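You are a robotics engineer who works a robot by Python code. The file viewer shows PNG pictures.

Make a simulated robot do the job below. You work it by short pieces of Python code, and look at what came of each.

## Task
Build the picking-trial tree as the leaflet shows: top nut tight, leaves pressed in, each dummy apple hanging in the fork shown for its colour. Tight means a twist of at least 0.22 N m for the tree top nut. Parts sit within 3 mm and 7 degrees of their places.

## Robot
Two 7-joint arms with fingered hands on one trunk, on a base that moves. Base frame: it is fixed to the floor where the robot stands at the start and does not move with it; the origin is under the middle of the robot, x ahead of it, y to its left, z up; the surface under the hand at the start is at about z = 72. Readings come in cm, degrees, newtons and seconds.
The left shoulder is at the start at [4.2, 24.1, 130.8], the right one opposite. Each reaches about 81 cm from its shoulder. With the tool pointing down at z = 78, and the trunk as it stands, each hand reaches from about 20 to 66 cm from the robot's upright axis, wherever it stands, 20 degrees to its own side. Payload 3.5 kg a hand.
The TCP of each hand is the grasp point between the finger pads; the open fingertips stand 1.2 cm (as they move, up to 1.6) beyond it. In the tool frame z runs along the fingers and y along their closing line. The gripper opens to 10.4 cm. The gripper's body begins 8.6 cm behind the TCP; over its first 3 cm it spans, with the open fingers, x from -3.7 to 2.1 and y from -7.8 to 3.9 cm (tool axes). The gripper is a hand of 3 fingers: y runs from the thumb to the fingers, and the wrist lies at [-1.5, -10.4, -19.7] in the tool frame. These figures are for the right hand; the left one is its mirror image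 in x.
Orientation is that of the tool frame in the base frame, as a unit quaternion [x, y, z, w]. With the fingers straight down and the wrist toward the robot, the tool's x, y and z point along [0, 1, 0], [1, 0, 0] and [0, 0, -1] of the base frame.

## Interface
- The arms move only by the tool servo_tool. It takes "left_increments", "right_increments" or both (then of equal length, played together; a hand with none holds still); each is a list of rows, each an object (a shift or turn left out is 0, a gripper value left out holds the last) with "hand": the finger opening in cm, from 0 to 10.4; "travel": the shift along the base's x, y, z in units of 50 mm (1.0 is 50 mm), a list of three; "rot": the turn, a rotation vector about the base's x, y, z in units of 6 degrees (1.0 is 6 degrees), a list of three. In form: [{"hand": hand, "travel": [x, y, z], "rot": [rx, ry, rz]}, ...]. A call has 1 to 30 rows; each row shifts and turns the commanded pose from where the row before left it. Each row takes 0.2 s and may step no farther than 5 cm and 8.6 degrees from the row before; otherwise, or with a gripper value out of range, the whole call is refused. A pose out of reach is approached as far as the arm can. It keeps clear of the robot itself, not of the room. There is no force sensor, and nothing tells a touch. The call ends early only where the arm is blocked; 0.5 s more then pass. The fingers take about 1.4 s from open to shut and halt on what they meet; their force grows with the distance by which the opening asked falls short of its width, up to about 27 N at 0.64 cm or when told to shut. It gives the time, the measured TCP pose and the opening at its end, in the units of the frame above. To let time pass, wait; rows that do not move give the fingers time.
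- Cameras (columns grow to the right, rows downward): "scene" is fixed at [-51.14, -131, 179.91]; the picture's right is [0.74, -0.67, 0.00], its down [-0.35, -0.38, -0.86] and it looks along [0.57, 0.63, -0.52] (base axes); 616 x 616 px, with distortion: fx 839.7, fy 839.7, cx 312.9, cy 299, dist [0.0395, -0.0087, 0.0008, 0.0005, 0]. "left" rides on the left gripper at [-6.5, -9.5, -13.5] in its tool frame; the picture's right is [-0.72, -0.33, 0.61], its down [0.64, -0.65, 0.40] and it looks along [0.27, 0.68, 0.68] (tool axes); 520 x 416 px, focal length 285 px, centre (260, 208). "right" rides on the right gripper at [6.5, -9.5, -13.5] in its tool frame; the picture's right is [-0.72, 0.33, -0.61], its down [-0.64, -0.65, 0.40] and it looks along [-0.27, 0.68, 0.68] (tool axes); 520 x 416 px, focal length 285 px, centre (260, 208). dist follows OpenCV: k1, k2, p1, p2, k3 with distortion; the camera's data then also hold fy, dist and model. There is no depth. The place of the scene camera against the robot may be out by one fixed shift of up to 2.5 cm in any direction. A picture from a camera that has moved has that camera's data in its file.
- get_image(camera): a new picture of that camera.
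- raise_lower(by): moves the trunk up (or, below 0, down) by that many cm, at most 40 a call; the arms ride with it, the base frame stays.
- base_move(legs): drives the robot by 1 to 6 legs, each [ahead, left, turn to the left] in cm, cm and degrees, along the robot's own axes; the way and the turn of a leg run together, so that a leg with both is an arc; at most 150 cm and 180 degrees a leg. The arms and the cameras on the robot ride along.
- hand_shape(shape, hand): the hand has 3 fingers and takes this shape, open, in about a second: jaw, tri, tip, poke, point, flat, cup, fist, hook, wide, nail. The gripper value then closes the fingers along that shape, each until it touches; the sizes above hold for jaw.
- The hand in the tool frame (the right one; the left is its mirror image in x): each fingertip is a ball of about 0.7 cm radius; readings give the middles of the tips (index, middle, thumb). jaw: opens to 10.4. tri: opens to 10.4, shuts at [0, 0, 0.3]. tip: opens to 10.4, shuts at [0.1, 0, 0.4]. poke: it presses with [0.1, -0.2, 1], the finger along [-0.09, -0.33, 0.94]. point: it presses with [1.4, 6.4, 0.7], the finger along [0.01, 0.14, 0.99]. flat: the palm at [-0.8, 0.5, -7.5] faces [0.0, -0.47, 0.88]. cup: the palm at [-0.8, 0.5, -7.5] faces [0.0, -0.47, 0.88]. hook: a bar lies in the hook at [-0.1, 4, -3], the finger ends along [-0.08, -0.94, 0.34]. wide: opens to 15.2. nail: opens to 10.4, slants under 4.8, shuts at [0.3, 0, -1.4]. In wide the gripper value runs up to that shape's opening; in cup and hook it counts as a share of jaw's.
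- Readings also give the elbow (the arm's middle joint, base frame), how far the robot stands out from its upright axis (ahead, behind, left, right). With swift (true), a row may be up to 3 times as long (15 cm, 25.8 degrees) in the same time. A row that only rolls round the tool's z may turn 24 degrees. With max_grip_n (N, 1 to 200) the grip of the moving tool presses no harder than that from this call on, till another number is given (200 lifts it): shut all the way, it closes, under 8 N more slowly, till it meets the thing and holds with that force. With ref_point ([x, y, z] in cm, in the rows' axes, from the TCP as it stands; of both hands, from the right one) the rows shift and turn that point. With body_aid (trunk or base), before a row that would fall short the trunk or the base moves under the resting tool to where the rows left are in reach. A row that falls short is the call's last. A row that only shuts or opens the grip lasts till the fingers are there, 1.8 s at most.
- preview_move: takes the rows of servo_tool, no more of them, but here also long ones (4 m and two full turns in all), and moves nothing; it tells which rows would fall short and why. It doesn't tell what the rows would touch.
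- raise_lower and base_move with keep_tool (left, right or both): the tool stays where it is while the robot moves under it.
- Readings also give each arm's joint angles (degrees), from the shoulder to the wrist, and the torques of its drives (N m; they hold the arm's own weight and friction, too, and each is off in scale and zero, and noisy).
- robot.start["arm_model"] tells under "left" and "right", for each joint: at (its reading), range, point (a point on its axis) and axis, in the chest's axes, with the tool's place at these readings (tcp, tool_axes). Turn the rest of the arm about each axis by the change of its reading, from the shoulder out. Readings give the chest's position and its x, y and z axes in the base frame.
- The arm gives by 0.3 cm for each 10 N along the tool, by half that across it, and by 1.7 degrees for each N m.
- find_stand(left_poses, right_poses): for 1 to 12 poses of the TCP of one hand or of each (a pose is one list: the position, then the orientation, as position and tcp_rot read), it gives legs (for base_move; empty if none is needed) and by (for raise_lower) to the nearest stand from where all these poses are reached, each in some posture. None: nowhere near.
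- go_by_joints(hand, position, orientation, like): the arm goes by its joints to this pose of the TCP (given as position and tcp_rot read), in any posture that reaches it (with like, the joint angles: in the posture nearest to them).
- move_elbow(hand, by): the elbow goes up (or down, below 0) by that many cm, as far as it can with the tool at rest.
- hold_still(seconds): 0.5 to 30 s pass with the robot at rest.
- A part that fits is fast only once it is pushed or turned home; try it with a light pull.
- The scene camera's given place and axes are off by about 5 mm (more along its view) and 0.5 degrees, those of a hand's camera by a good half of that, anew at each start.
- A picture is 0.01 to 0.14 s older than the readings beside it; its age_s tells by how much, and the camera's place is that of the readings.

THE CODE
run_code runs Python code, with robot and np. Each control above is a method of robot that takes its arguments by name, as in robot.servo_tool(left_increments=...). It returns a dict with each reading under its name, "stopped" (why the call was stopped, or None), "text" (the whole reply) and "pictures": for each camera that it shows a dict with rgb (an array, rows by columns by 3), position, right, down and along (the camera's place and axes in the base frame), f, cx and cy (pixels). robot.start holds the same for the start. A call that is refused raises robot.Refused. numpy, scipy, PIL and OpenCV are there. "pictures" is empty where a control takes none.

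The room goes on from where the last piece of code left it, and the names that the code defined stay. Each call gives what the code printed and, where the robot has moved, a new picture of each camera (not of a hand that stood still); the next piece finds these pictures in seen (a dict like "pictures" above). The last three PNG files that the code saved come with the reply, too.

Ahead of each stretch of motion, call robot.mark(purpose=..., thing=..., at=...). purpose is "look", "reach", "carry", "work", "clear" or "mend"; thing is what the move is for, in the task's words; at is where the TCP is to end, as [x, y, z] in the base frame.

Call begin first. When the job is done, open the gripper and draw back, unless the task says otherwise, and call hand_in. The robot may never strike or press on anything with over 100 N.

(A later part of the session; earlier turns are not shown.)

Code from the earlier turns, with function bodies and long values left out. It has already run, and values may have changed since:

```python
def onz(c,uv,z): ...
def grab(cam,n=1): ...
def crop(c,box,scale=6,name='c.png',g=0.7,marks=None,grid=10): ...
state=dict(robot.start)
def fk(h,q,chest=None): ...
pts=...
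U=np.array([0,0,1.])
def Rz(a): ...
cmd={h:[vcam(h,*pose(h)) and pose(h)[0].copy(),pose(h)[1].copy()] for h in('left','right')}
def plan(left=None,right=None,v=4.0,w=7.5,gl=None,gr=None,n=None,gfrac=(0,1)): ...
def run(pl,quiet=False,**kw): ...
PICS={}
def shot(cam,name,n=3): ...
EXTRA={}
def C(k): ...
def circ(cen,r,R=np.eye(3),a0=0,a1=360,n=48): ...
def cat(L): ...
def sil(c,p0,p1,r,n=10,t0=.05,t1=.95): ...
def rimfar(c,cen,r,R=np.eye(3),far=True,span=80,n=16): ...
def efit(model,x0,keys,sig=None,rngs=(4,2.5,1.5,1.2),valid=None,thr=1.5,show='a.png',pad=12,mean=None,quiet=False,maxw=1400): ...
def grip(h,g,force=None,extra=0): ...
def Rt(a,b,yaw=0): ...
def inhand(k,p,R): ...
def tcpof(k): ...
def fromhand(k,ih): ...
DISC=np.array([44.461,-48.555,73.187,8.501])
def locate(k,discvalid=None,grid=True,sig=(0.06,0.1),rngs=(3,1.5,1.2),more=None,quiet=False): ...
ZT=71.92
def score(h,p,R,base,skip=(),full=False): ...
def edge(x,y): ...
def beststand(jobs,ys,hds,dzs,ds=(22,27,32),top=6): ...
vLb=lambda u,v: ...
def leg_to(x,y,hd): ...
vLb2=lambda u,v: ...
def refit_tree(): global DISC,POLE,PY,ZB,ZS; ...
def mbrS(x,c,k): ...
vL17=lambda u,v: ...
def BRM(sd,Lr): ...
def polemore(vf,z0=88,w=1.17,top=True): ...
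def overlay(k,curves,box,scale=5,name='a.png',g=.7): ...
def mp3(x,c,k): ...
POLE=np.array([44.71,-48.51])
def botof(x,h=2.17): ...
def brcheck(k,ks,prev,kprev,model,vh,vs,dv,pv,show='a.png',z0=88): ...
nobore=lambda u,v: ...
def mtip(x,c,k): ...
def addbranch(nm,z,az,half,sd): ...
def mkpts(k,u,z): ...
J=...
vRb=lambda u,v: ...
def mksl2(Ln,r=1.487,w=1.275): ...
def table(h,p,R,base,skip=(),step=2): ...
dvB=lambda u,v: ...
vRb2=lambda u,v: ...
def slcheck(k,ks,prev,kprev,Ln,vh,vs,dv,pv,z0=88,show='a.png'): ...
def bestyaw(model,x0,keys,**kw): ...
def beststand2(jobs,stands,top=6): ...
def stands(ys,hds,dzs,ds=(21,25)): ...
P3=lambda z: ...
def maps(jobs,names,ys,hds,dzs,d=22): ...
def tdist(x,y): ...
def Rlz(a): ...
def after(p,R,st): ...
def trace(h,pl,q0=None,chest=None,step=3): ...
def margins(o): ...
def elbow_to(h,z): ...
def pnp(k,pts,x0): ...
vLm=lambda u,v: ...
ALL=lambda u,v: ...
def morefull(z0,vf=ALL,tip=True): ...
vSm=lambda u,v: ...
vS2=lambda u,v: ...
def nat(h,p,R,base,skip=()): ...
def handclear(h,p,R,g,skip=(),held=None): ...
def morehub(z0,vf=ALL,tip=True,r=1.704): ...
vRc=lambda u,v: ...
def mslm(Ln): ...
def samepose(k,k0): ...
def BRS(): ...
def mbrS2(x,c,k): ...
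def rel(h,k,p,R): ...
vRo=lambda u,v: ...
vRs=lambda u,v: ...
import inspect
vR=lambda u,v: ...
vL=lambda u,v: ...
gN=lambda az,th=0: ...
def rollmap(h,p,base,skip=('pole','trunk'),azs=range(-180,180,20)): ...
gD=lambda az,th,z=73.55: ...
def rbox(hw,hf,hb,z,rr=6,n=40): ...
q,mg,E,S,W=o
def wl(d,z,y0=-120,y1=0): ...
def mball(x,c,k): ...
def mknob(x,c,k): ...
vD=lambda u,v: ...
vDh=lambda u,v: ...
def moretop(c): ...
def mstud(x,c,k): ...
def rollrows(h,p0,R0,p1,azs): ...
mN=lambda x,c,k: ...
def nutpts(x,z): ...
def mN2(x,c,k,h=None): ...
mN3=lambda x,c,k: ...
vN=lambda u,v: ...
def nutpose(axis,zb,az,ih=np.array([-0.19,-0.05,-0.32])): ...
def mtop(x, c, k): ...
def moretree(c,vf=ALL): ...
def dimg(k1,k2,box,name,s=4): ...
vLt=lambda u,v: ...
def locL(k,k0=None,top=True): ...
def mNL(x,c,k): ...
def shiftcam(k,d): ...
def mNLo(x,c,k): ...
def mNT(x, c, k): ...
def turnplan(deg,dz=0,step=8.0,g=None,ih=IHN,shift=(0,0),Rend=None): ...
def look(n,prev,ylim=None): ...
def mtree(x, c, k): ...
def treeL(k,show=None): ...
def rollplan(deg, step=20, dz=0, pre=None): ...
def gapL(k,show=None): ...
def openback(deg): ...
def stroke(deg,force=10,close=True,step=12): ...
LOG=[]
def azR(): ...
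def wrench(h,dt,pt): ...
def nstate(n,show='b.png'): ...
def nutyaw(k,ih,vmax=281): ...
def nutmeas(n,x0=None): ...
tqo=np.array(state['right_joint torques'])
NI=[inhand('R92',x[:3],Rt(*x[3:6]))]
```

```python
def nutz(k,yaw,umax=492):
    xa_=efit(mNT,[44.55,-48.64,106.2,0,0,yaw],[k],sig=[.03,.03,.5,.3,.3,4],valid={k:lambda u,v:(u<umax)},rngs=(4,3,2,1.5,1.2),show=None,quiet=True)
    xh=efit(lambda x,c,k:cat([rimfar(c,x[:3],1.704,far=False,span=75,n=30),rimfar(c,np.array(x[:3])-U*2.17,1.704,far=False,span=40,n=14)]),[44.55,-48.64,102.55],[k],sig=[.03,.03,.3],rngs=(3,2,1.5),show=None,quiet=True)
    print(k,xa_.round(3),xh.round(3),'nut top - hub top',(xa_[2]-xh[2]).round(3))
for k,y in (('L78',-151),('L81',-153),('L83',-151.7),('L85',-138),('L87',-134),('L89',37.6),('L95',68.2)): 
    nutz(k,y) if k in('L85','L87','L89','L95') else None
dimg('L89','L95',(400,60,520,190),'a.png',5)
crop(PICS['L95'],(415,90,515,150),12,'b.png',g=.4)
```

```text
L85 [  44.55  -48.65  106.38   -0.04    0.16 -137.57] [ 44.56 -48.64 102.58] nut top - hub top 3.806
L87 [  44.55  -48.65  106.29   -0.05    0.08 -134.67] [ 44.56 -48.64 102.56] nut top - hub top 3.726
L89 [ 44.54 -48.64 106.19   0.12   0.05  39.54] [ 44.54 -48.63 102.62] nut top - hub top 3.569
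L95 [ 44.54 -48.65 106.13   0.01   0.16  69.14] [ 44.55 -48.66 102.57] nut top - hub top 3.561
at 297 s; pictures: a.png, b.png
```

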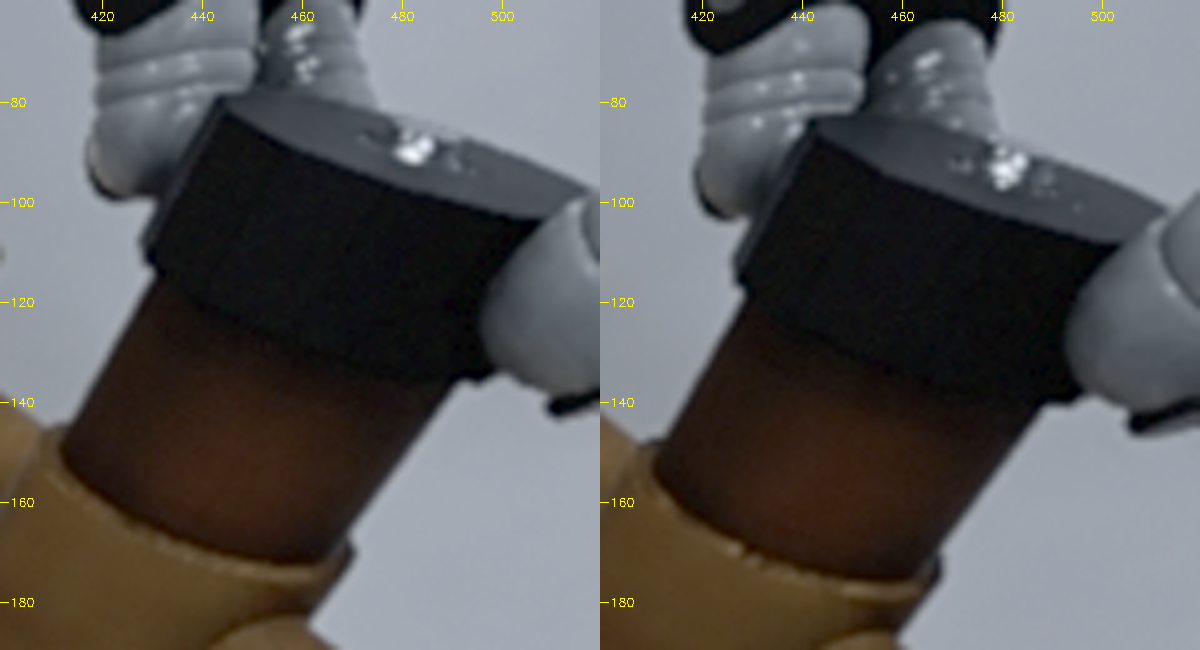

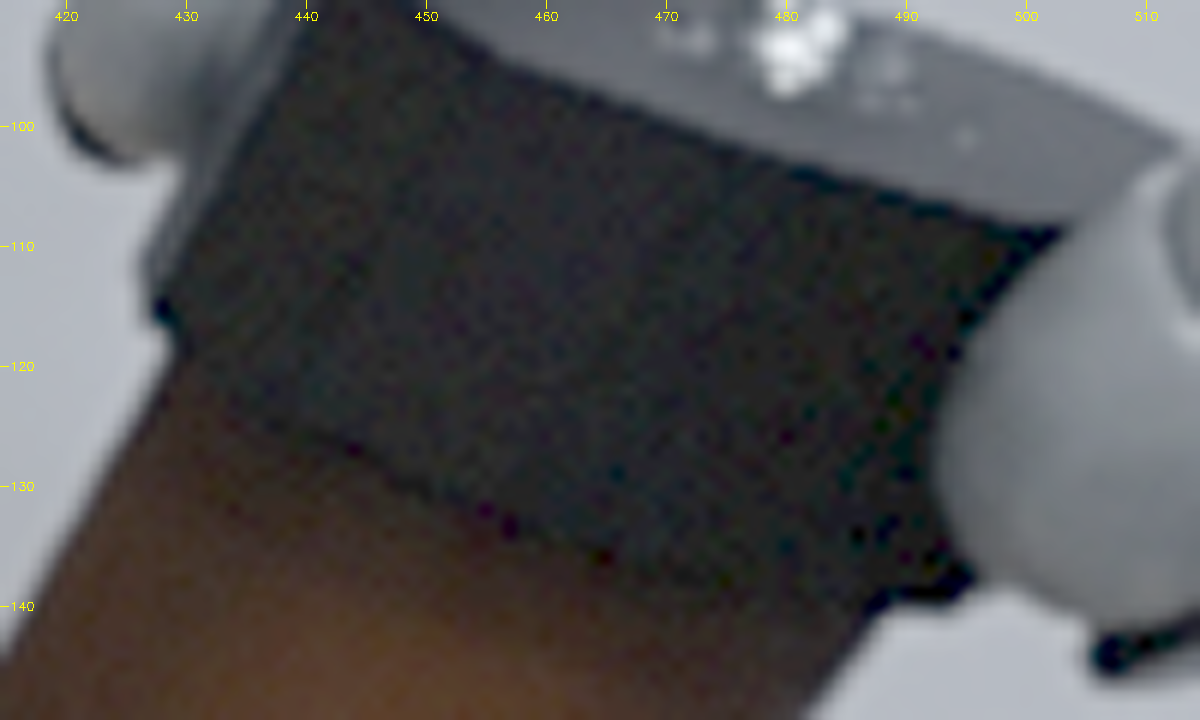

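```python
stroke(40,force=16,close=False,step=7.5)
nstate(96);print(nutyaw('R96',NI[0]))
```

```text
right read [ 45.   -48.02 106.89] read-cmd [0.15 0.25 1.19] rot err [ 1.15 -0.2   0.04] gap 1.94 q [47.2, 38.7, -80.9, 113.7, 15.9, -98.3, 108.3] elbow [63.57, -70.06, 130.31]
tq [1.12, -0.07, -0.69, 0.54, 1.6, 0.57, -0.02] [[0.56, 1.22, 0.25], [-1.14, 1.62, 0.41], [-0.62, -1.88, 0.19]]
locate L96 [-0.28 -0.15 -0.3   0.02 -0.07 -0.  ] [214, 29, 10, 4, 15, 15] med 0.08
az 137.4 nut yaw 20.9 rel 3.5 tq [ 1.12 -0.07 -0.69  0.54  1.6   0.57 -0.02] left [ 4.83 -3.96  0.19  3.23 -0.02  0.21 -0.15] tips [[0.56, 1.22, 0.25], [-1.14, 1.62, 0.41], [-0.62, -1.88, 0.19]] [[-0.46, 0.31, 0.4], [1.13, 0.63, 0.42], [-0.09, -0.91, 0.2]]
  dW right [  1.12  -1.43 -14.16  -0.02  -0.04   0.15]  dW left [ 2.25  0.06 -0.25 -0.    0.03  0.  ]
L96 cam [-0.28 -0.09 -0.23 -0.06 -0.05 -0.07] tree [-0.06  0.07 -0.05 -0.01  0.35 94.99]
(2, np.float64(87.2), np.float64(94.7))
at 299 s; pictures: scene, right, b.png
```

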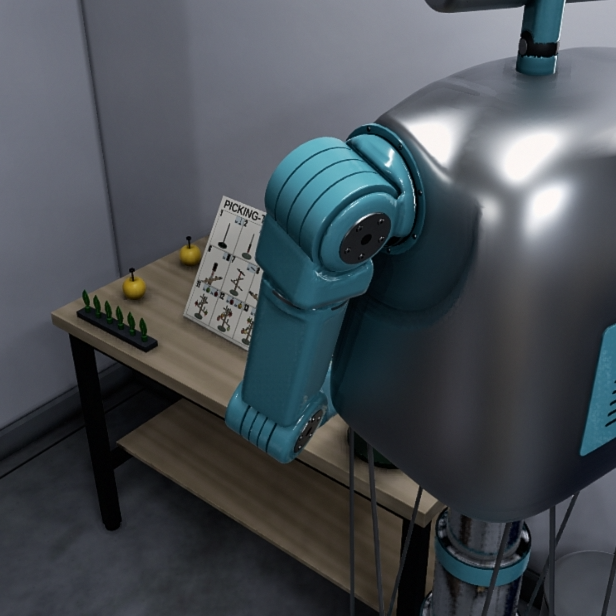

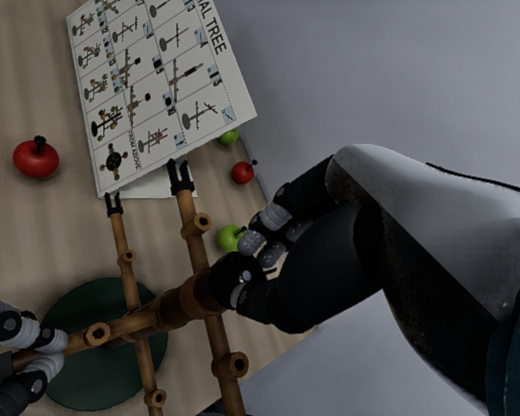

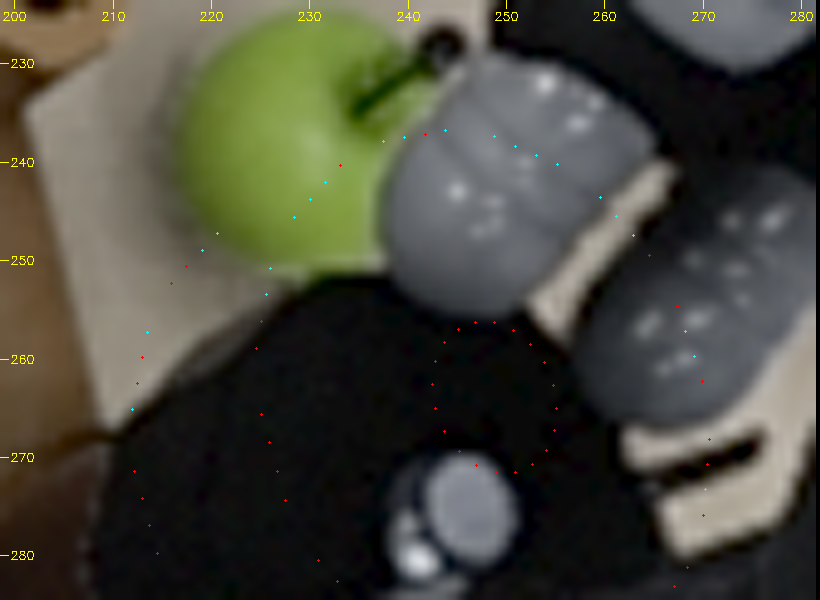

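```python
robot.mark(purpose='mend',thing='tree top nut',at=[44.9,-48.35,105.7])
p,R=cmd['right']
pl=plan(right=[(p+U*0.9,R)],v=0.9,n=3,gr=5.2);run(pl)
p1,R1=cmd['right']
pl=plan(right=[(p1,Rz(35)@R1),(p+np.array([0,0,-0.1]),Rz(62)@R1)],v=1,w=8);run(pl)
look(97,95);nutz('L97',60,512);treeL('L97')
tqo=np.array(state['right_joint torques'])
EXTRA['R97']=np.zeros(6);p,R=fromhand('R97',(np.array([0.05,-.17,-.5]),NI[0][1]))
best=None
for y in (0,10,20):
    x=efit(mN3,np.r_[p,0,0,y],['R97'],sig=[.3,.3,.3,1,1,8],valid={'R97':lambda u,v:~((abs(u-252)<9)&(abs(v-265)<10))},rngs=(4,2,1.5,1.2),show='b.png')
NI=[inhand('R97',x[:3],Rt(*x[3:6]))];print(azR(),(x[5]-azR())%30,NI[0][0],nutyaw('R97',NI[0],292))
```

```text
right read [ 44.79 -48.43 106.94] read-cmd [-0.06 -0.16  0.34] rot err [-0.04 -0.11  0.04] gap 5.22 q [47.1, 38.5, -80.5, 114.1, 17.1, -99.2, 107.9] elbow [63.57, -69.88, 130.01]
right read [ 44.77 -48.39 106.02] read-cmd [-0.08 -0.12  0.42] rot err [-0.09 -0.13  0.3 ] gap 5.27 q [57.1, 56.5, -93.6, 114.3, 27.1, -44.1, 55.6] elbow [70.32, -73.45, 136.48]
locate L97 [-0.33 -0.14 -0.26  0.01 -0.11 -0.01] [220, 31, 12, 5, 15, 13] med 0.07
tq [8.25, 4.21, 3.76, 1.1, -0.22, 0.34, 0.06] [4.57, -3.93, 0.26, 3.04, -0.07, 0.21, -0.15] [[0.6, 3.22, 0.38], [-1.05, 3.3, 0.37], [-0.04, -3.43, 0.29]] 302.0
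L97 [ 44.55 -48.65 106.07  -0.09   0.03  74.86] [ 44.51 -48.65 102.51] nut top - hub top 3.558
L97 cam [-0.26 -0.12 -0.2  -0.03 -0.03 -0.06] tree [-0.09 -0.01 -0.03 -0.18  0.45 94.65]
fit [45.102, -48.599, 106.081, 0.24, 0.268, -10.663] sd [0.009, 0.022, 0.031, 0.343, 0.405, 1.125] {'R97': (56, 0.15)}
fit [45.068, -48.681, 106.181, 0.229, -0.327, 14.544] sd [0.01, 0.011, 0.017, 0.348, 0.383, 0.012] {'R97': (59, 0.34)}
fit [45.099, -48.602, 106.085, 0.221, 0.229, 18.85] sd [0.009, 0.023, 0.032, 0.342, 0.404, 1.126] {'R97': (55, 0.14)}
199.69735271028222 29.15261442327764 [-0.18 -0.21 -0.21] (29, np.float64(64.5), np.float64(114.3))
at 302 s; pictures: scene, right, a.png, b.png
```

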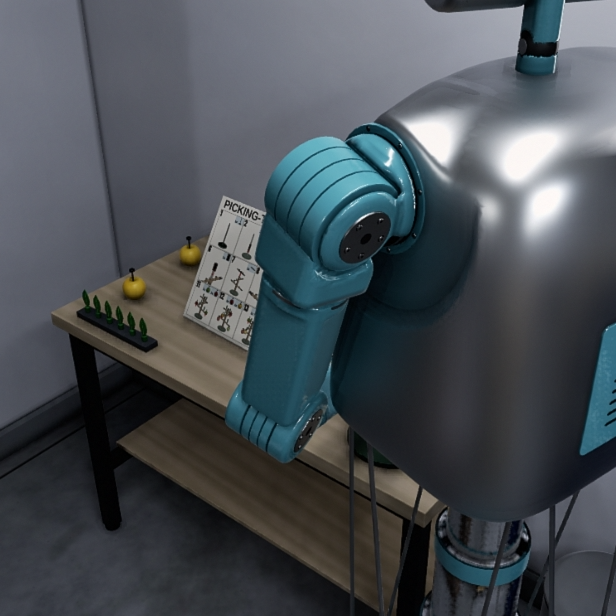

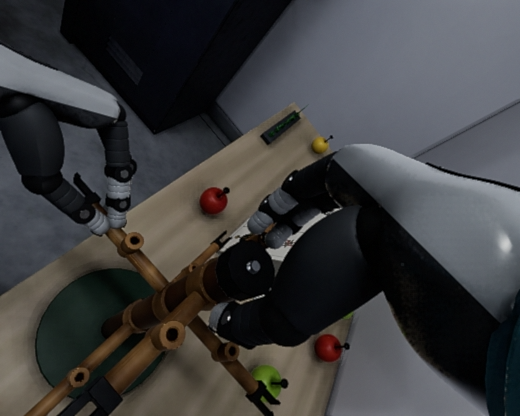

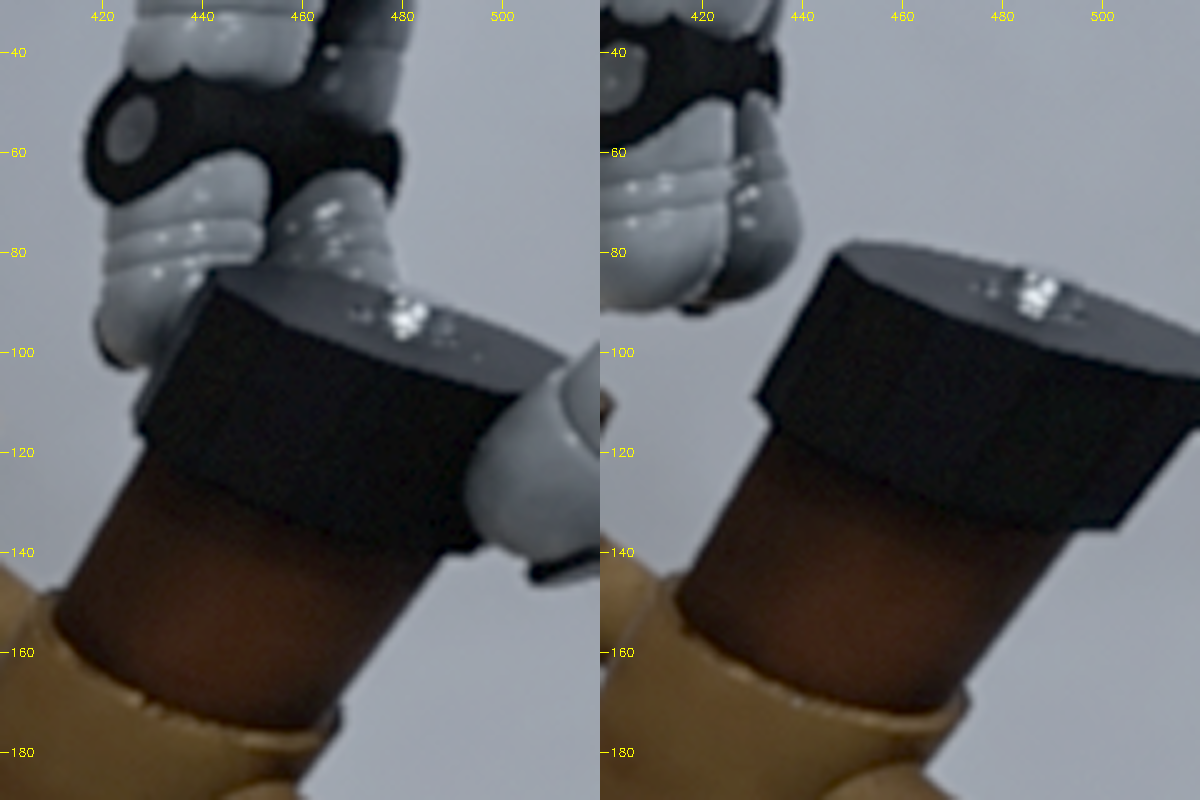

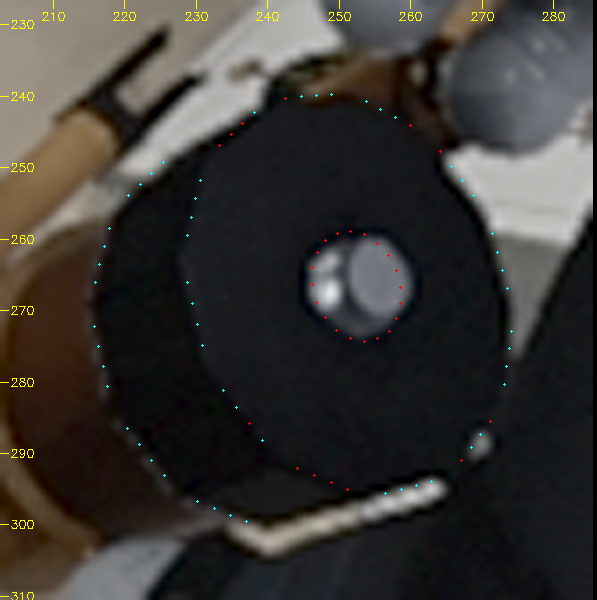

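```python
robot.mark(purpose='work',thing='tree top nut',at=[44.8,-48.4,105.6])
p,R=cmd['right']
pl=plan(right=[(p+np.array([0,-0.03,-0.42]),Rz(14)@R)],v=1,w=7);run(pl)
shot('right','R98');EXTRA['R98']=np.zeros(6)
x=efit(mN3,x,['R98'],sig=[.3,.3,.3,1,1,8],valid={'R98':lambda u,v:~((abs(u-256)<9)&(abs(v-263)<10))},rngs=(4,2,1.5,1.2),show=None)
NI=[inhand('R98',x[:3],Rt(*x[3:6]))];print(azR(),(x[5]-azR())%30,NI[0][0],state['right_joint torques'])
grip('right',0,force=20);print(state['right_joint torques'])
LOG[:]=[LOG[0],(np.array(state['right_joint torques']),LOG[0][1])]
run(plan(right=[(cmd['right'][0],Rz(-14)@cmd['right'][1])],w=4))
nstate(99);print(nutyaw('R99',NI[0]))
```

```text
right read [ 44.96 -48.4  105.5 ] read-cmd [ 0.11 -0.1   0.32] rot err [ 0.1  -0.33 -0.05] gap 5.27 q [63.0, 57.0, -99.8, 110.1, 39.1, -32.8, 36.6] elbow [70.48, -72.76, 137.7]
fit [45.181, -48.461, 105.98, -0.07, -0.575, 18.499] sd [0.007, 0.025, 0.034, 0.284, 0.418, 1.094] {'R98': (55, 0.15)}
213.354871348423 15.144146442587328 [-0.08 -0.21 -0.54] [8.75, 3.75, 3.67, 1.04, -0.06, 0.41, 0.01]
right gap 3.02 tips [[0.54, 2.14, 0.41], [-1.13, 2.01, 0.3], [0.13, -2.31, 0.33]] stopped None t 304.7
[8.45, 3.69, 4.61, 0.83, -0.3, 0.47, 0.09]
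right read [ 44.74 -48.5  105.49] read-cmd [-0.11 -0.2   0.31] rot err [-0.21 -0.15  0.18] gap 2.76 q [56.8, 56.0, -93.9, 113.7, 26.2, -44.0, 56.4] elbow [69.68, -73.66, 136.51]
locate L99 [-0.33 -0.21 -0.35  0.09 -0.14  0.01] [229, 31, 12, 3, 14, 14] med 0.08
az 199.6 nut yaw 14.1 rel 24.5 tq [ 8.67  4.76  4.79  0.88 -0.52 -0.04  0.14] left [ 4.35 -3.    0.15  3.26  0.02  0.1  -0.2 ] tips [[0.58, 2.04, 0.36], [-1.12, 1.98, 0.25], [-0.28, -2.38, 0.36]] [[-0.46, 0.31, 0.4], [1.13, 0.63, 0.42], [-0.05, -0.91, 0.21]]
  dW right [ 2.36 -1.42  2.65  0.04 -0.04 -0.14]  dW left [-0.99 -1.87  1.56 -0.01  0.04 -0.03]
L99 cam [-0.26 -0.13 -0.22 -0.03 -0.07 -0.05] tree [-0.24 -0.05  0.06 -0.28  0.76 94.61]
(24, np.float64(55.7), np.float64(105.7))
at 306 s; pictures: scene, right, b.png
```

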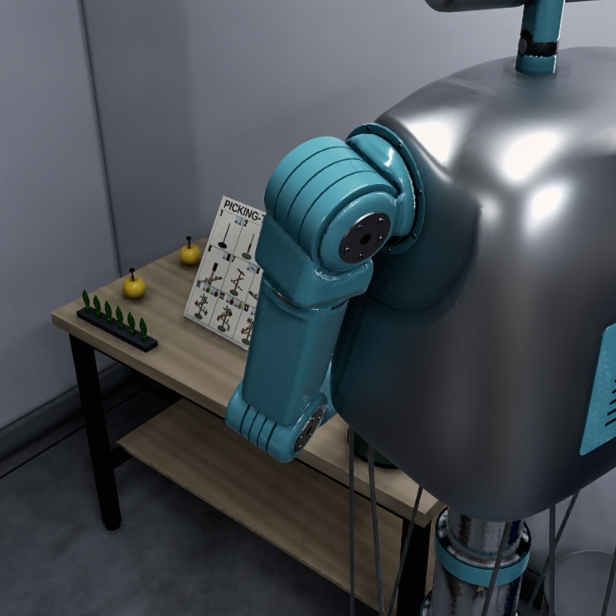

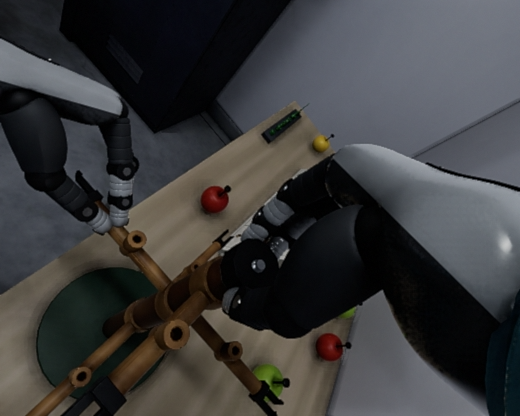

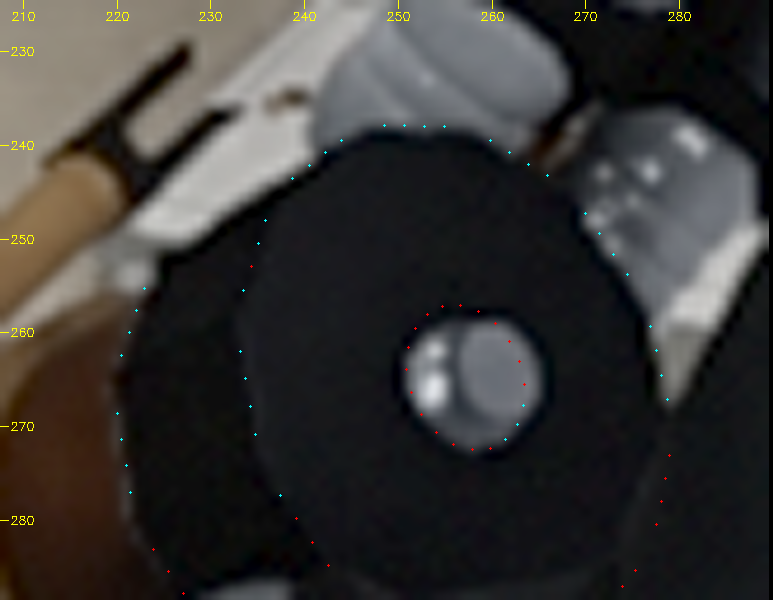

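```python
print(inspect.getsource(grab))
def tqavg(n=8):
    A=[];B=[];F=[]
    for i in range(n):
        r=robot.get_image(camera='right');A.append(r['right_joint torques']);B.append(r['left_joint torques']);F.append(r['right_fingertips'])
    return np.array(A),np.array(B),np.array(F)
A,B,F=tqavg(8);print(A,A.mean(0),A.std(0),F.std(0))
q=state['right_joint angles'];P,R,pts,axs=fk('right',q);pt=np.array([*POLE,105.3]);J=np.array([np.r_[np.cross(a,pt-p)/100,a] for p,a in zip(pts,axs)]);print(J.round(3))
```

```text
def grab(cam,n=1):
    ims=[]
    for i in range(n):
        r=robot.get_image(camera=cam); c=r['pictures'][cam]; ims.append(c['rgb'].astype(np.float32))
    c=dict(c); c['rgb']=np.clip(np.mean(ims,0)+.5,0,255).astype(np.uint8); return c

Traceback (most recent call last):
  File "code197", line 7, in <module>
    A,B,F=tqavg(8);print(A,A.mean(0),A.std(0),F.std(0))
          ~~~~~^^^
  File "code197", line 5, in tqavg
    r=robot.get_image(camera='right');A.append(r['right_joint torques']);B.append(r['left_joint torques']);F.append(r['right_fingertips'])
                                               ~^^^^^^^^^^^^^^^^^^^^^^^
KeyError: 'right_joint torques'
at 306 s; pictures: none, as the robot has not moved
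```

```python
r=robot.preview_move(right_increments=[dict(rot=[0,0,-1])]);print(r.keys())
r=robot.get_image(camera='right');print(r.keys(),r['text'][:600])
q=state['right_joint angles'];P,R,pts,axs=fk('right',q);pt=np.array([*POLE,105.3]);J=np.array([np.r_[np.cross(a,pt-p)/100,a] for p,a in zip(pts,axs)]);print(np.array2string(J,precision=3))
dt=np.array([8.67,4.76,4.79,0.88,-0.52,-0.04,0.14])-np.array([8.25,4.21,3.76,1.1,-0.22,0.34,0.06])
print(wrench('right',dt,pt))
s=np.array([.35,.35,.2,.2,.06,.06,.04]);A=np.vstack([J/s[:,None],np.diag([0,0,0,1/.05,1/.05,0])]);print(np.sqrt(np.diag(np.linalg.inv(A.T@A))))
```

```text
dict_keys(['stopped', 'text', 'every row is in reach', 'right fingertips at the last pose, as now bent (base frame)', 'pictures'])
dict_keys(['stopped', 'text', 'taken', 'pictures']) taken
[[ 0.048  0.417  0.378  0.993 -0.115  0.001]
 [ 0.548 -0.026 -0.024 -0.063 -0.552 -0.832]
 [-0.036  0.368  0.334  0.877  0.367 -0.31 ]
 [-0.387 -0.191  0.159  0.031  0.601  0.799]
 [-0.068 -0.141 -0.049 -0.791  0.503 -0.348]
 [-0.209  0.035  0.067  0.297  0.814  0.5  ]
 [-0.039 -0.001  0.009 -0.198  0.564 -0.801]]
[ 1.76  0.16  2.46  0.02 -0.04 -0.18]
[0.41 0.61 0.85 0.05 0.05 0.05]
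at 306 s; pictures: scene
```

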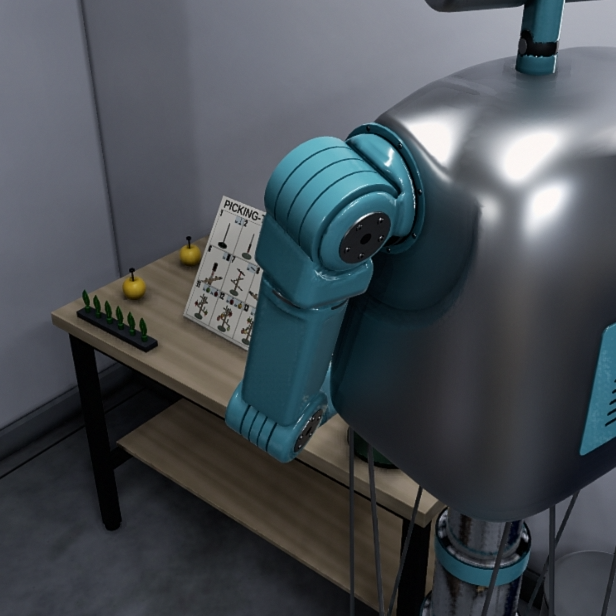

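```python
TQ0=np.array([8.25,4.21,3.76,1.1,-0.22,0.34,0.06])
run(plan(right=[(cmd['right'][0],Rz(-10)@cmd['right'][1])],w=3),max_grip_n=27)
nstate(100);print(nutyaw('R100',NI[0]),NI[0][0])
print('vs open',wrench('right',np.array(state['right_joint torques'])-TQ0,pt))
```

```text
right read [ 44.91 -48.41 105.43] read-cmd [ 0.06 -0.11  0.25] rot err [ 0.02 -0.23  0.7 ] gap 2.31 q [53.1, 54.6, -90.4, 115.5, 20.4, -52.3, 66.8] elbow [69.47, -73.52, 134.95]
locate L100 [-0.32 -0.18 -0.37  0.12 -0.17 -0.01] [221, 34, 12, 3, 14, 15] med 0.09
az 190.1 nut yaw 3.1 rel 23.0 tq [ 7.46  4.85  3.9   0.89 -0.4  -0.24  0.1 ] left [ 4.81 -2.86  0.34  3.26 -0.02  0.07 -0.19] tips [[0.62, 1.8, 0.38], [-1.19, 1.94, 0.42], [-0.1, -2.16, 0.26]] [[-0.62, 0.17, 0.41], [1.13, 0.63, 0.42], [-0.03, -0.84, 0.21]]
  dW right [ 0.32 -0.98 -1.37  0.02 -0.02  0.01]  dW left [-0.97 -1.26  1.65 -0.02  0.03 -0.07]
L100 cam [-0.24 -0.1  -0.24 -0.   -0.08 -0.06] tree [-0.22 -0.02  0.05 -0.2   0.72 94.58]
(23, np.float64(39.9), np.float64(82.7)) [-0.2  -0.16 -0.54]
vs open [ 1.96 -0.89  1.14  0.03 -0.04 -0.16]
at 308 s; pictures: scene, right, b.png
```

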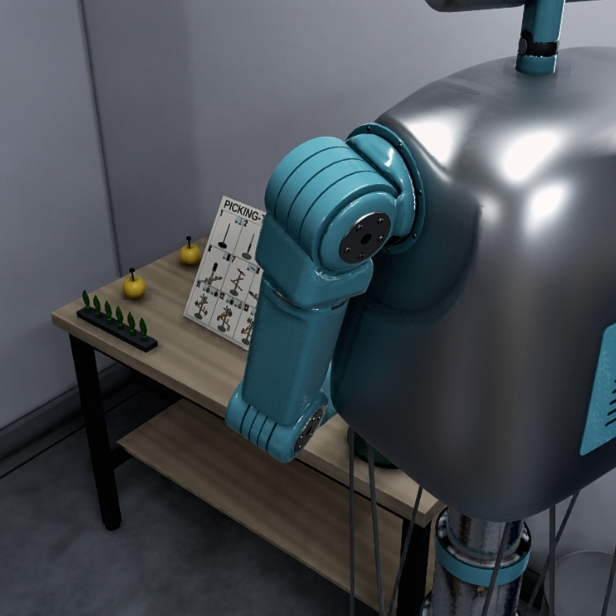

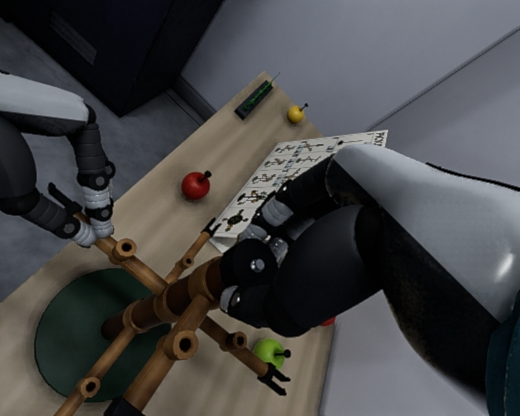

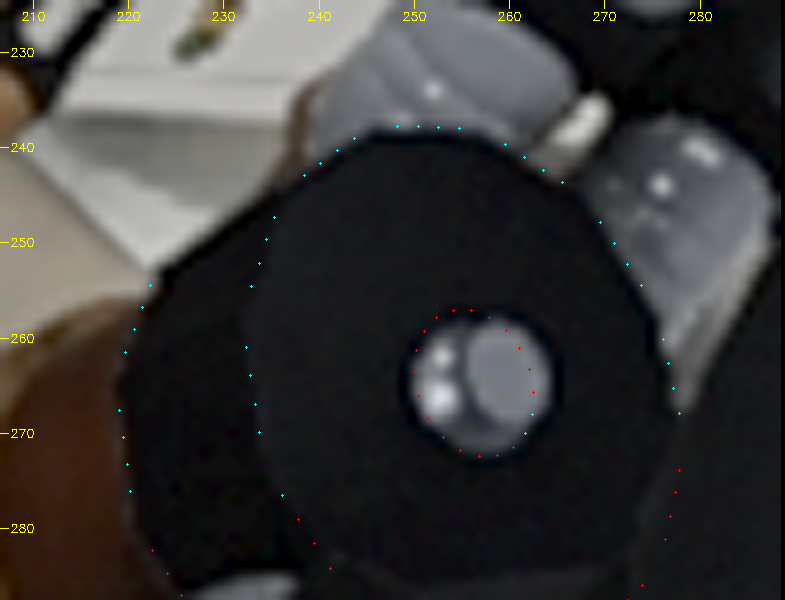

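```python
run(plan(right=[(cmd['right'][0],Rz(-25)@cmd['right'][1])],w=4))
nstate(101);print(nutyaw('R101',NI[0]),NI[0][0])
print('vs open',wrench('right',np.array(state['right_joint torques'])-TQ0,pt))
```

```text
right read [ 44.94 -48.4  105.44] read-cmd [ 0.09 -0.1   0.26] rot err [ 0.1  -0.13  0.65] gap 2.26 q [48.6, 47.9, -86.1, 116.8, 14.3, -75.2, 88.9] elbow [67.16, -72.47, 132.46]
locate L101 [-0.34 -0.18 -0.32  0.09 -0.19 -0.01] [221, 26, 12, 3, 13, 12] med 0.09
az 165.1 nut yaw -19.8 rel 25.1 tq [ 7.51  2.53  3.57  2.18 -0.25 -0.01  0.28] left [ 4.54 -2.94  0.26  3.14  0.05  0.02 -0.22] tips [[0.93, 1.89, 0.41], [-1.19, 1.94, 0.42], [-0.1, -2.16, 0.26]] [[-0.62, 0.17, 0.41], [1.13, 0.63, 0.42], [-0.03, -0.84, 0.21]]
  dW right [-2.36 -1.53  1.72  0.03 -0.05 -0.17]  dW left [-0.55 -1.23  0.92 -0.01  0.04 -0.03]
L101 cam [-0.24 -0.13 -0.2  -0.   -0.09 -0.06] tree [-0.16 -0.    0.01 -0.17  0.6  94.48]
(25, np.float64(49.6), np.float64(92.6)) [-0.17 -0.1  -0.55]
vs open [-0.49 -2.53  3.14  0.06 -0.08 -0.31]
at 310 s; pictures: scene, right, b.png
```

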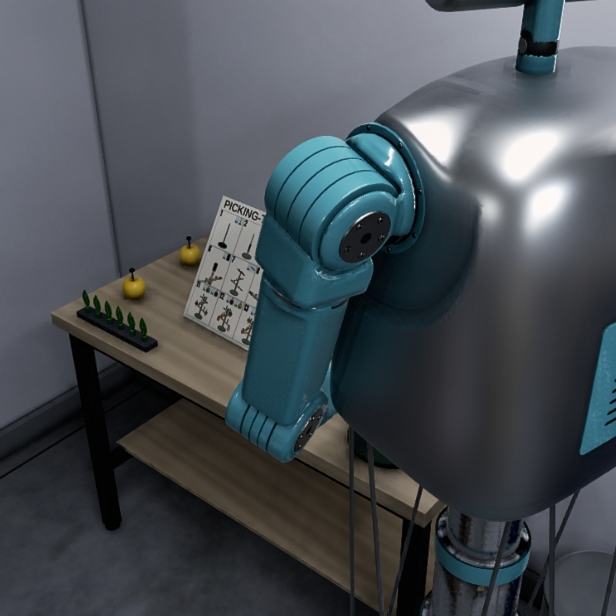

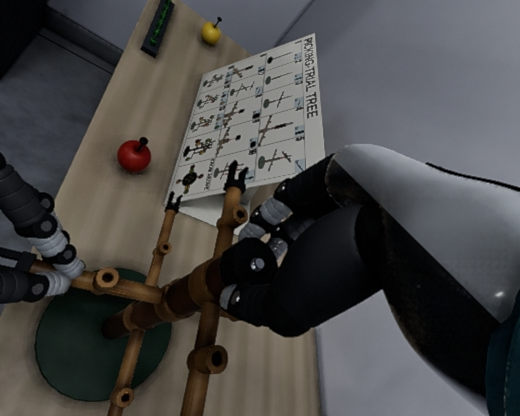

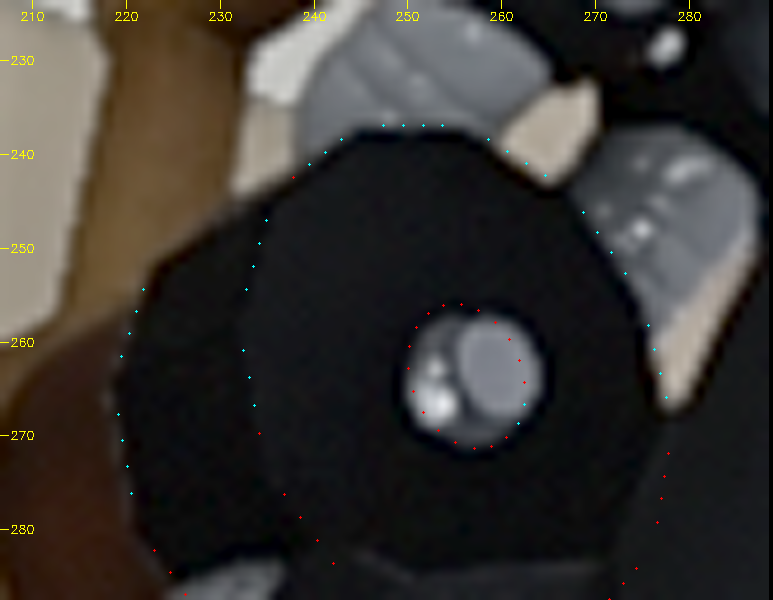

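```python
DAT=[('75 free',[71.1,19.4,-96.9,62.5,95.7,-104,-150.7],[.14,-.49,.09]),('76 free',[70.7,19.2,-97,62,95.4,-103.7,-151],[.06,-.5,.03]),('77 free',[70.3,18.8,-97.1,61.2,95.2,-103.4,-151.4],[.03,-.43,-.01]),('78 press',[70,18.6,-97.1,60.5,94.9,-103.2,-151.8],[.1,.02,-.06]),
('79 run',[59.5,44,-82.4,79.3,110.4,-65.6,-84.1],[.4,.39,-.06]),('80 run',[50.8,27.8,-81.4,100.7,29.2,-115,141.2],[.02,-.47,-.07]),('81 open',[76.7,19.2,-109.9,62.1,108.1,-94.7,-152.3],[.09,-.55,.05]),('81 grip',[76.6,18.9,-109.9,61.5,108.1,-94.8,-152.4],[-.05,-.36,.06]),
('82 run',[53,27.1,-82.7,98.1,34.2,-115,143.1],[-.51,-.16,.2]),('83 open',[75.7,18.2,-108.5,62.6,103.1,-96.7,-156.7],[.16,-.57,.02]),('84 run',[43.3,28.6,-73.1,103.4,19,-114.3,125.5],[-.63,.15,.2]),('85 open',[76.5,17.6,-110.5,63.5,102.9,-96,-158.6],[.1,-.57,.11]),
('86 run',[44.9,29,-75,103.4,20.9,-113.6,126.5],[-.85,0,.26]),('87 open',[76.8,17.3,-111.4,63,103.8,-95.8,-158.9],[.11,-.46,.13]),('88 run',[79.7,54.3,-118.8,105.7,62.6,-19.4,11.3],[.14,.84,.24]),('89 run',[55.1,53.5,-92.8,117.2,17.8,-58.6,76.1],[-.2,.89,.33]),
('90 run',[49.8,42.8,-86.1,115.6,16.3,-89.1,103.2],[-.61,.66,.32]),('91 run',[45.5,29.3,-75.8,103.6,21.5,-113.2,127.2],[-.72,.46,.35]),('92 open',[72.2,31,-101.2,65.3,118.7,-80.4,-120],[.35,-.39,.03]),('93 run',[71.1,50.5,-103.8,91.1,113.7,-38.8,-66],[.41,-.03,.22]),
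('94 run',[68.3,56.9,-105,109.2,45.4,-28.8,30],[.16,.57,.28]),('95 run',[52.4,52.2,-89.3,117.8,17.1,-64.5,79.1],[-.01,.67,.36]),('96 slip',[47.2,38.7,-80.9,113.7,15.9,-98.3,108.3],[1.6,.57,-.02]),('97 open',[57.1,56.5,-93.6,114.3,27.1,-44.1,55.6],[-.22,.34,.06]),('98 open',[63,57,-99.8,110.1,39.1,-32.8,36.6],[-.06,.41,.01]),
('98 grip',[63,57,-99.8,110.1,39.1,-32.8,36.6],[-.3,.47,.09]),('99 run',[56.8,56,-93.9,113.7,26.2,-44,56.4],[-.52,-.04,.14]),('100 run',[53.1,54.6,-90.4,115.5,20.4,-52.3,66.8],[-.4,-.24,.1]),('101 run',[48.6,47.9,-86.1,116.8,14.3,-75.2,88.9],[-.25,-.01,.28])]
def twist(q,t):
    P,R,pts,axs=fk('right',q);M=np.linalg.solve(axs[4:],np.array(t));Mt=R.T@M;u=np.array([-0.15,0,0.35])-np.array([-1.51,-10.44,-19.73]);return Mt,Mt@u/u[2]
for nm,q,t in DAT:
    Mt,tw=twist(q,t);print(nm.ljust(9),Mt.round(2),round(tw,2))
```

```text
75 free   [-0.51  0.13  0.02] 0.05
76 free   [-0.47  0.16 -0.09] -0.03
77 free   [-0.39  0.14 -0.12] -0.07
78 press  [-0.02 -0.11  0.  ] -0.05
79 run    [-0.5  -0.31  0.16] -0.04
80 run    [-0.37 -0.27  0.12] -0.05
81 open   [-0.53  0.17 -0.06] -0.01
81 grip   [-0.3   0.2  -0.08] 0.01
82 run    [-0.41  0.34 -0.01] 0.14
83 open   [-0.59  0.07 -0.03] -0.03
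84 run    [-0.4   0.5  -0.12] 0.11
85 open   [-0.57  0.15  0.03] 0.06
86 run    [-0.65  0.54 -0.08] 0.15
87 open   [-0.47  0.12  0.07] 0.1
88 run    [-0.87  0.07  0.25] 0.22
89 run    [-0.64  0.8  -0.19] 0.18
90 run    [-0.45  0.82 -0.22] 0.18
91 run    [-0.23  0.81 -0.17] 0.23
92 open   [-0.5   0.15 -0.07] -0.03
93 run    [-0.34  0.28  0.07] 0.19
94 run    [-0.58  0.27  0.14] 0.25
95 run    [-0.31  0.71 -0.09] 0.26
96 slip   [ 1.71  0.02 -0.04] 0.09
97 open   [-0.5   0.09  0.01] 0.02
98 open   [-0.4   0.12 -0.08] -0.04
98 grip   [-0.79 -0.17  0.24] 0.1
99 run    [-0.72 -0.34  0.43] 0.21
100 run   [-0.44 -0.3   0.35] 0.17
101 run   [-0.33  0.16  0.23] 0.29
at 310 s; pictures: none, as the robot has not moved
```

```python
def tw():
    Mt,t=twist(state['right_joint angles'],state['right_joint torques'][4:]);print('twist',round(t,2),Mt.round(2));return t
run(plan(right=[(cmd['right'][0]-U*0.02,Rz(-25)@cmd['right'][1])],w=4))
nstate(102);print(nutyaw('R102',NI[0]),NI[0][0]);tw()
```

```text
right read [ 44.77 -48.11 105.93] read-cmd [-0.08  0.19  0.77] rot err [0.19 0.18 0.36] gap 0.62 q [46.3, 38.8, -80.9, 112.8, 15.5, -95.8, 106.3] elbow [63.55, -70.2, 129.68]
locate L102 [-0.58 -0.3  -0.58  0.15 -0.65 -0.1 ] [226, 22, 1, 1, 1, 2] med 0.06
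az 139.8 nut yaw -50.2 rel 20.0 tq [ 3.28  3.61 -0.08  1.42  1.29 -0.78 -0.29] left [ 3.93 -2.49  0.09  0.48  0.11 -0.42 -0.31] tips [[0.52, -0.35, -0.2], [-0.97, 0.99, 0.34], [1.58, 1.76, -1.06]] [[-0.56, 0.13, 0.33], [1.13, 0.63, 0.42], [-0.28, -1.0, 0.34]]
  dW right [ 2.29 -6.33 -5.57  0.   -0.01  0.32]  dW left [ 5.28  3.71 -8.27  0.01  0.03 -0.02]
L102 cam [-0.38 -0.35 -0.44  0.15 -0.51 -0.01] tree [ 0.31 -0.13  0.04 -0.52 -0.42 93.33]
(27, np.float64(39.6), np.float64(48.4)) [-0.13 -0.11 -0.54]
twist -0.05 [ 1.   -1.06  0.43]
at 316 s; pictures: scene, right, left, b.png
```

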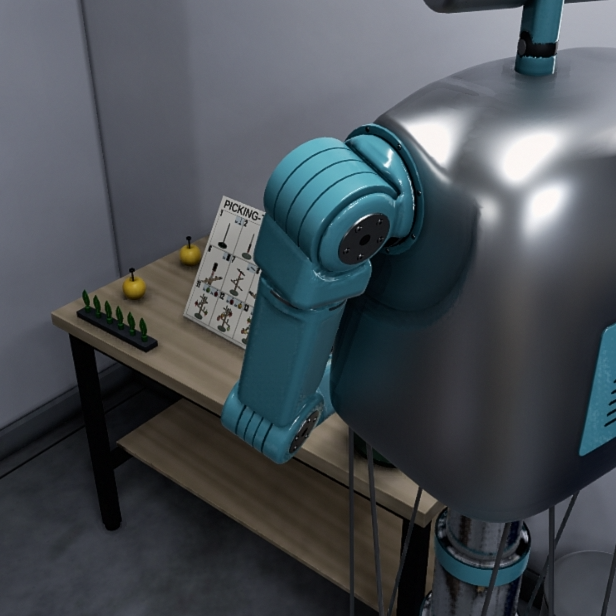

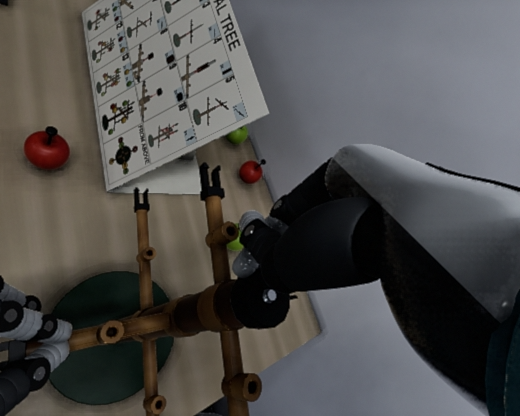

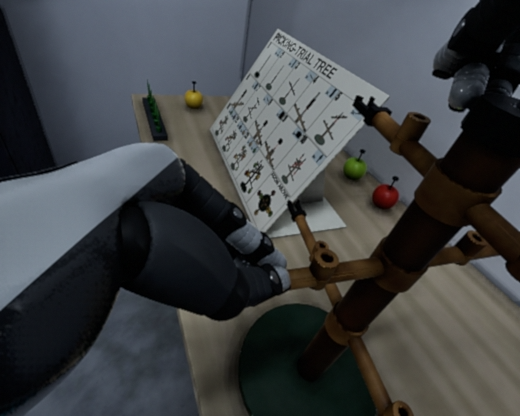

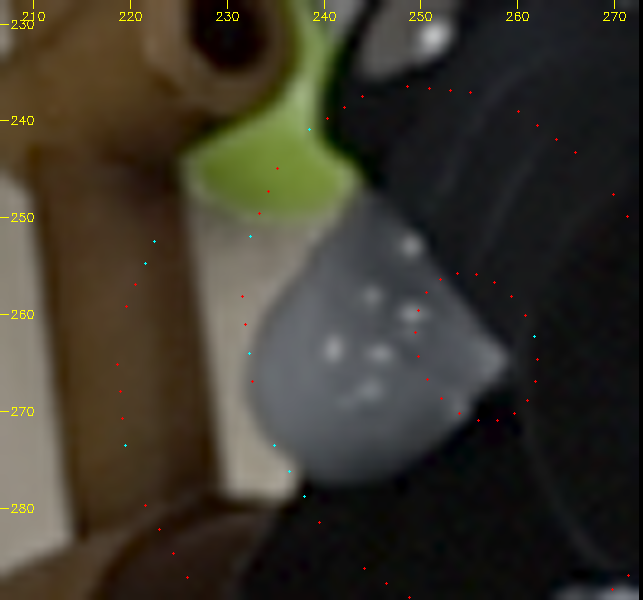

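```python
EXTRA['L102']=EXTRA['L101'].copy();locate('L102',None,grid=True,rngs=(4,2,1.5,1.2),sig=(.2,.3))
c=C('R102');EXTRA['R102']=np.zeros(6);c=C('R102')
n0=onz(c,(269,296),106.2);print('tip',n0,inhand('R102',n0,np.eye(3))[0],tcpof('R102')[0])
def mtreeT(x,c,k):
    R=Rt(x[3],x[4],0);o=np.array([POLE[0]+x[0],POLE[1]+x[1],ZT+x[2]]);P=lambda z,d=np.zeros(3):o+R@(U*(z-ZT)+d)
    return cat([circ(P(DISC[2]),DISC[3],R,n=90),sil(c,P(74.5),P(83.5),1.487,n=10),sil(c,P(87),P(93),1.487,n=8),sil(c,P(96),P(100),1.487,n=8),sil(c,P(102.6),P(104),1.487,n=5)])
d=n0[:2]-np.array([45.05,-48.55]);tl=np.degrees(d/34);x0=[0,0,np.radians(np.linalg.norm(tl))*8.5,-tl[1],tl[0]];print(d,x0)
xt=efit(mtreeT,x0,['L102'],sig=[1,1,.5,2,2],valid={'L102':lambda u,v:vLt(u,v)&(v<412)},rngs=(6,4,2,1.5,1.2),show='a.png')
crop(PICS['R102'],(190,180,330,340),6,'b.png',g=.45)
crop(PICS['L102'],(400,0,520,200),5,'c.png',g=.45)
```

```text
locate L102 [-0.38 -0.35 -0.44  0.15 -0.51 -0.01] [225] med 0.05
tip [ 45.75 -50.19 106.2 ] [-2.01 -1.11 -0.18] [ 44.93 -48.04 106.03]
[ 0.7  -1.64] [0, 0, np.float64(0.44439850884835735), np.float64(2.7567023009821647), np.float64(1.1721352029690002)]
fit [0.116, 0.086, 0.327, 2.667, 1.205] sd [0.034, 0.026, 0.076, 0.084, 0.137] {'L102': (70, 0.28)}
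at 316 s; pictures: a.png, b.png, c.png
```

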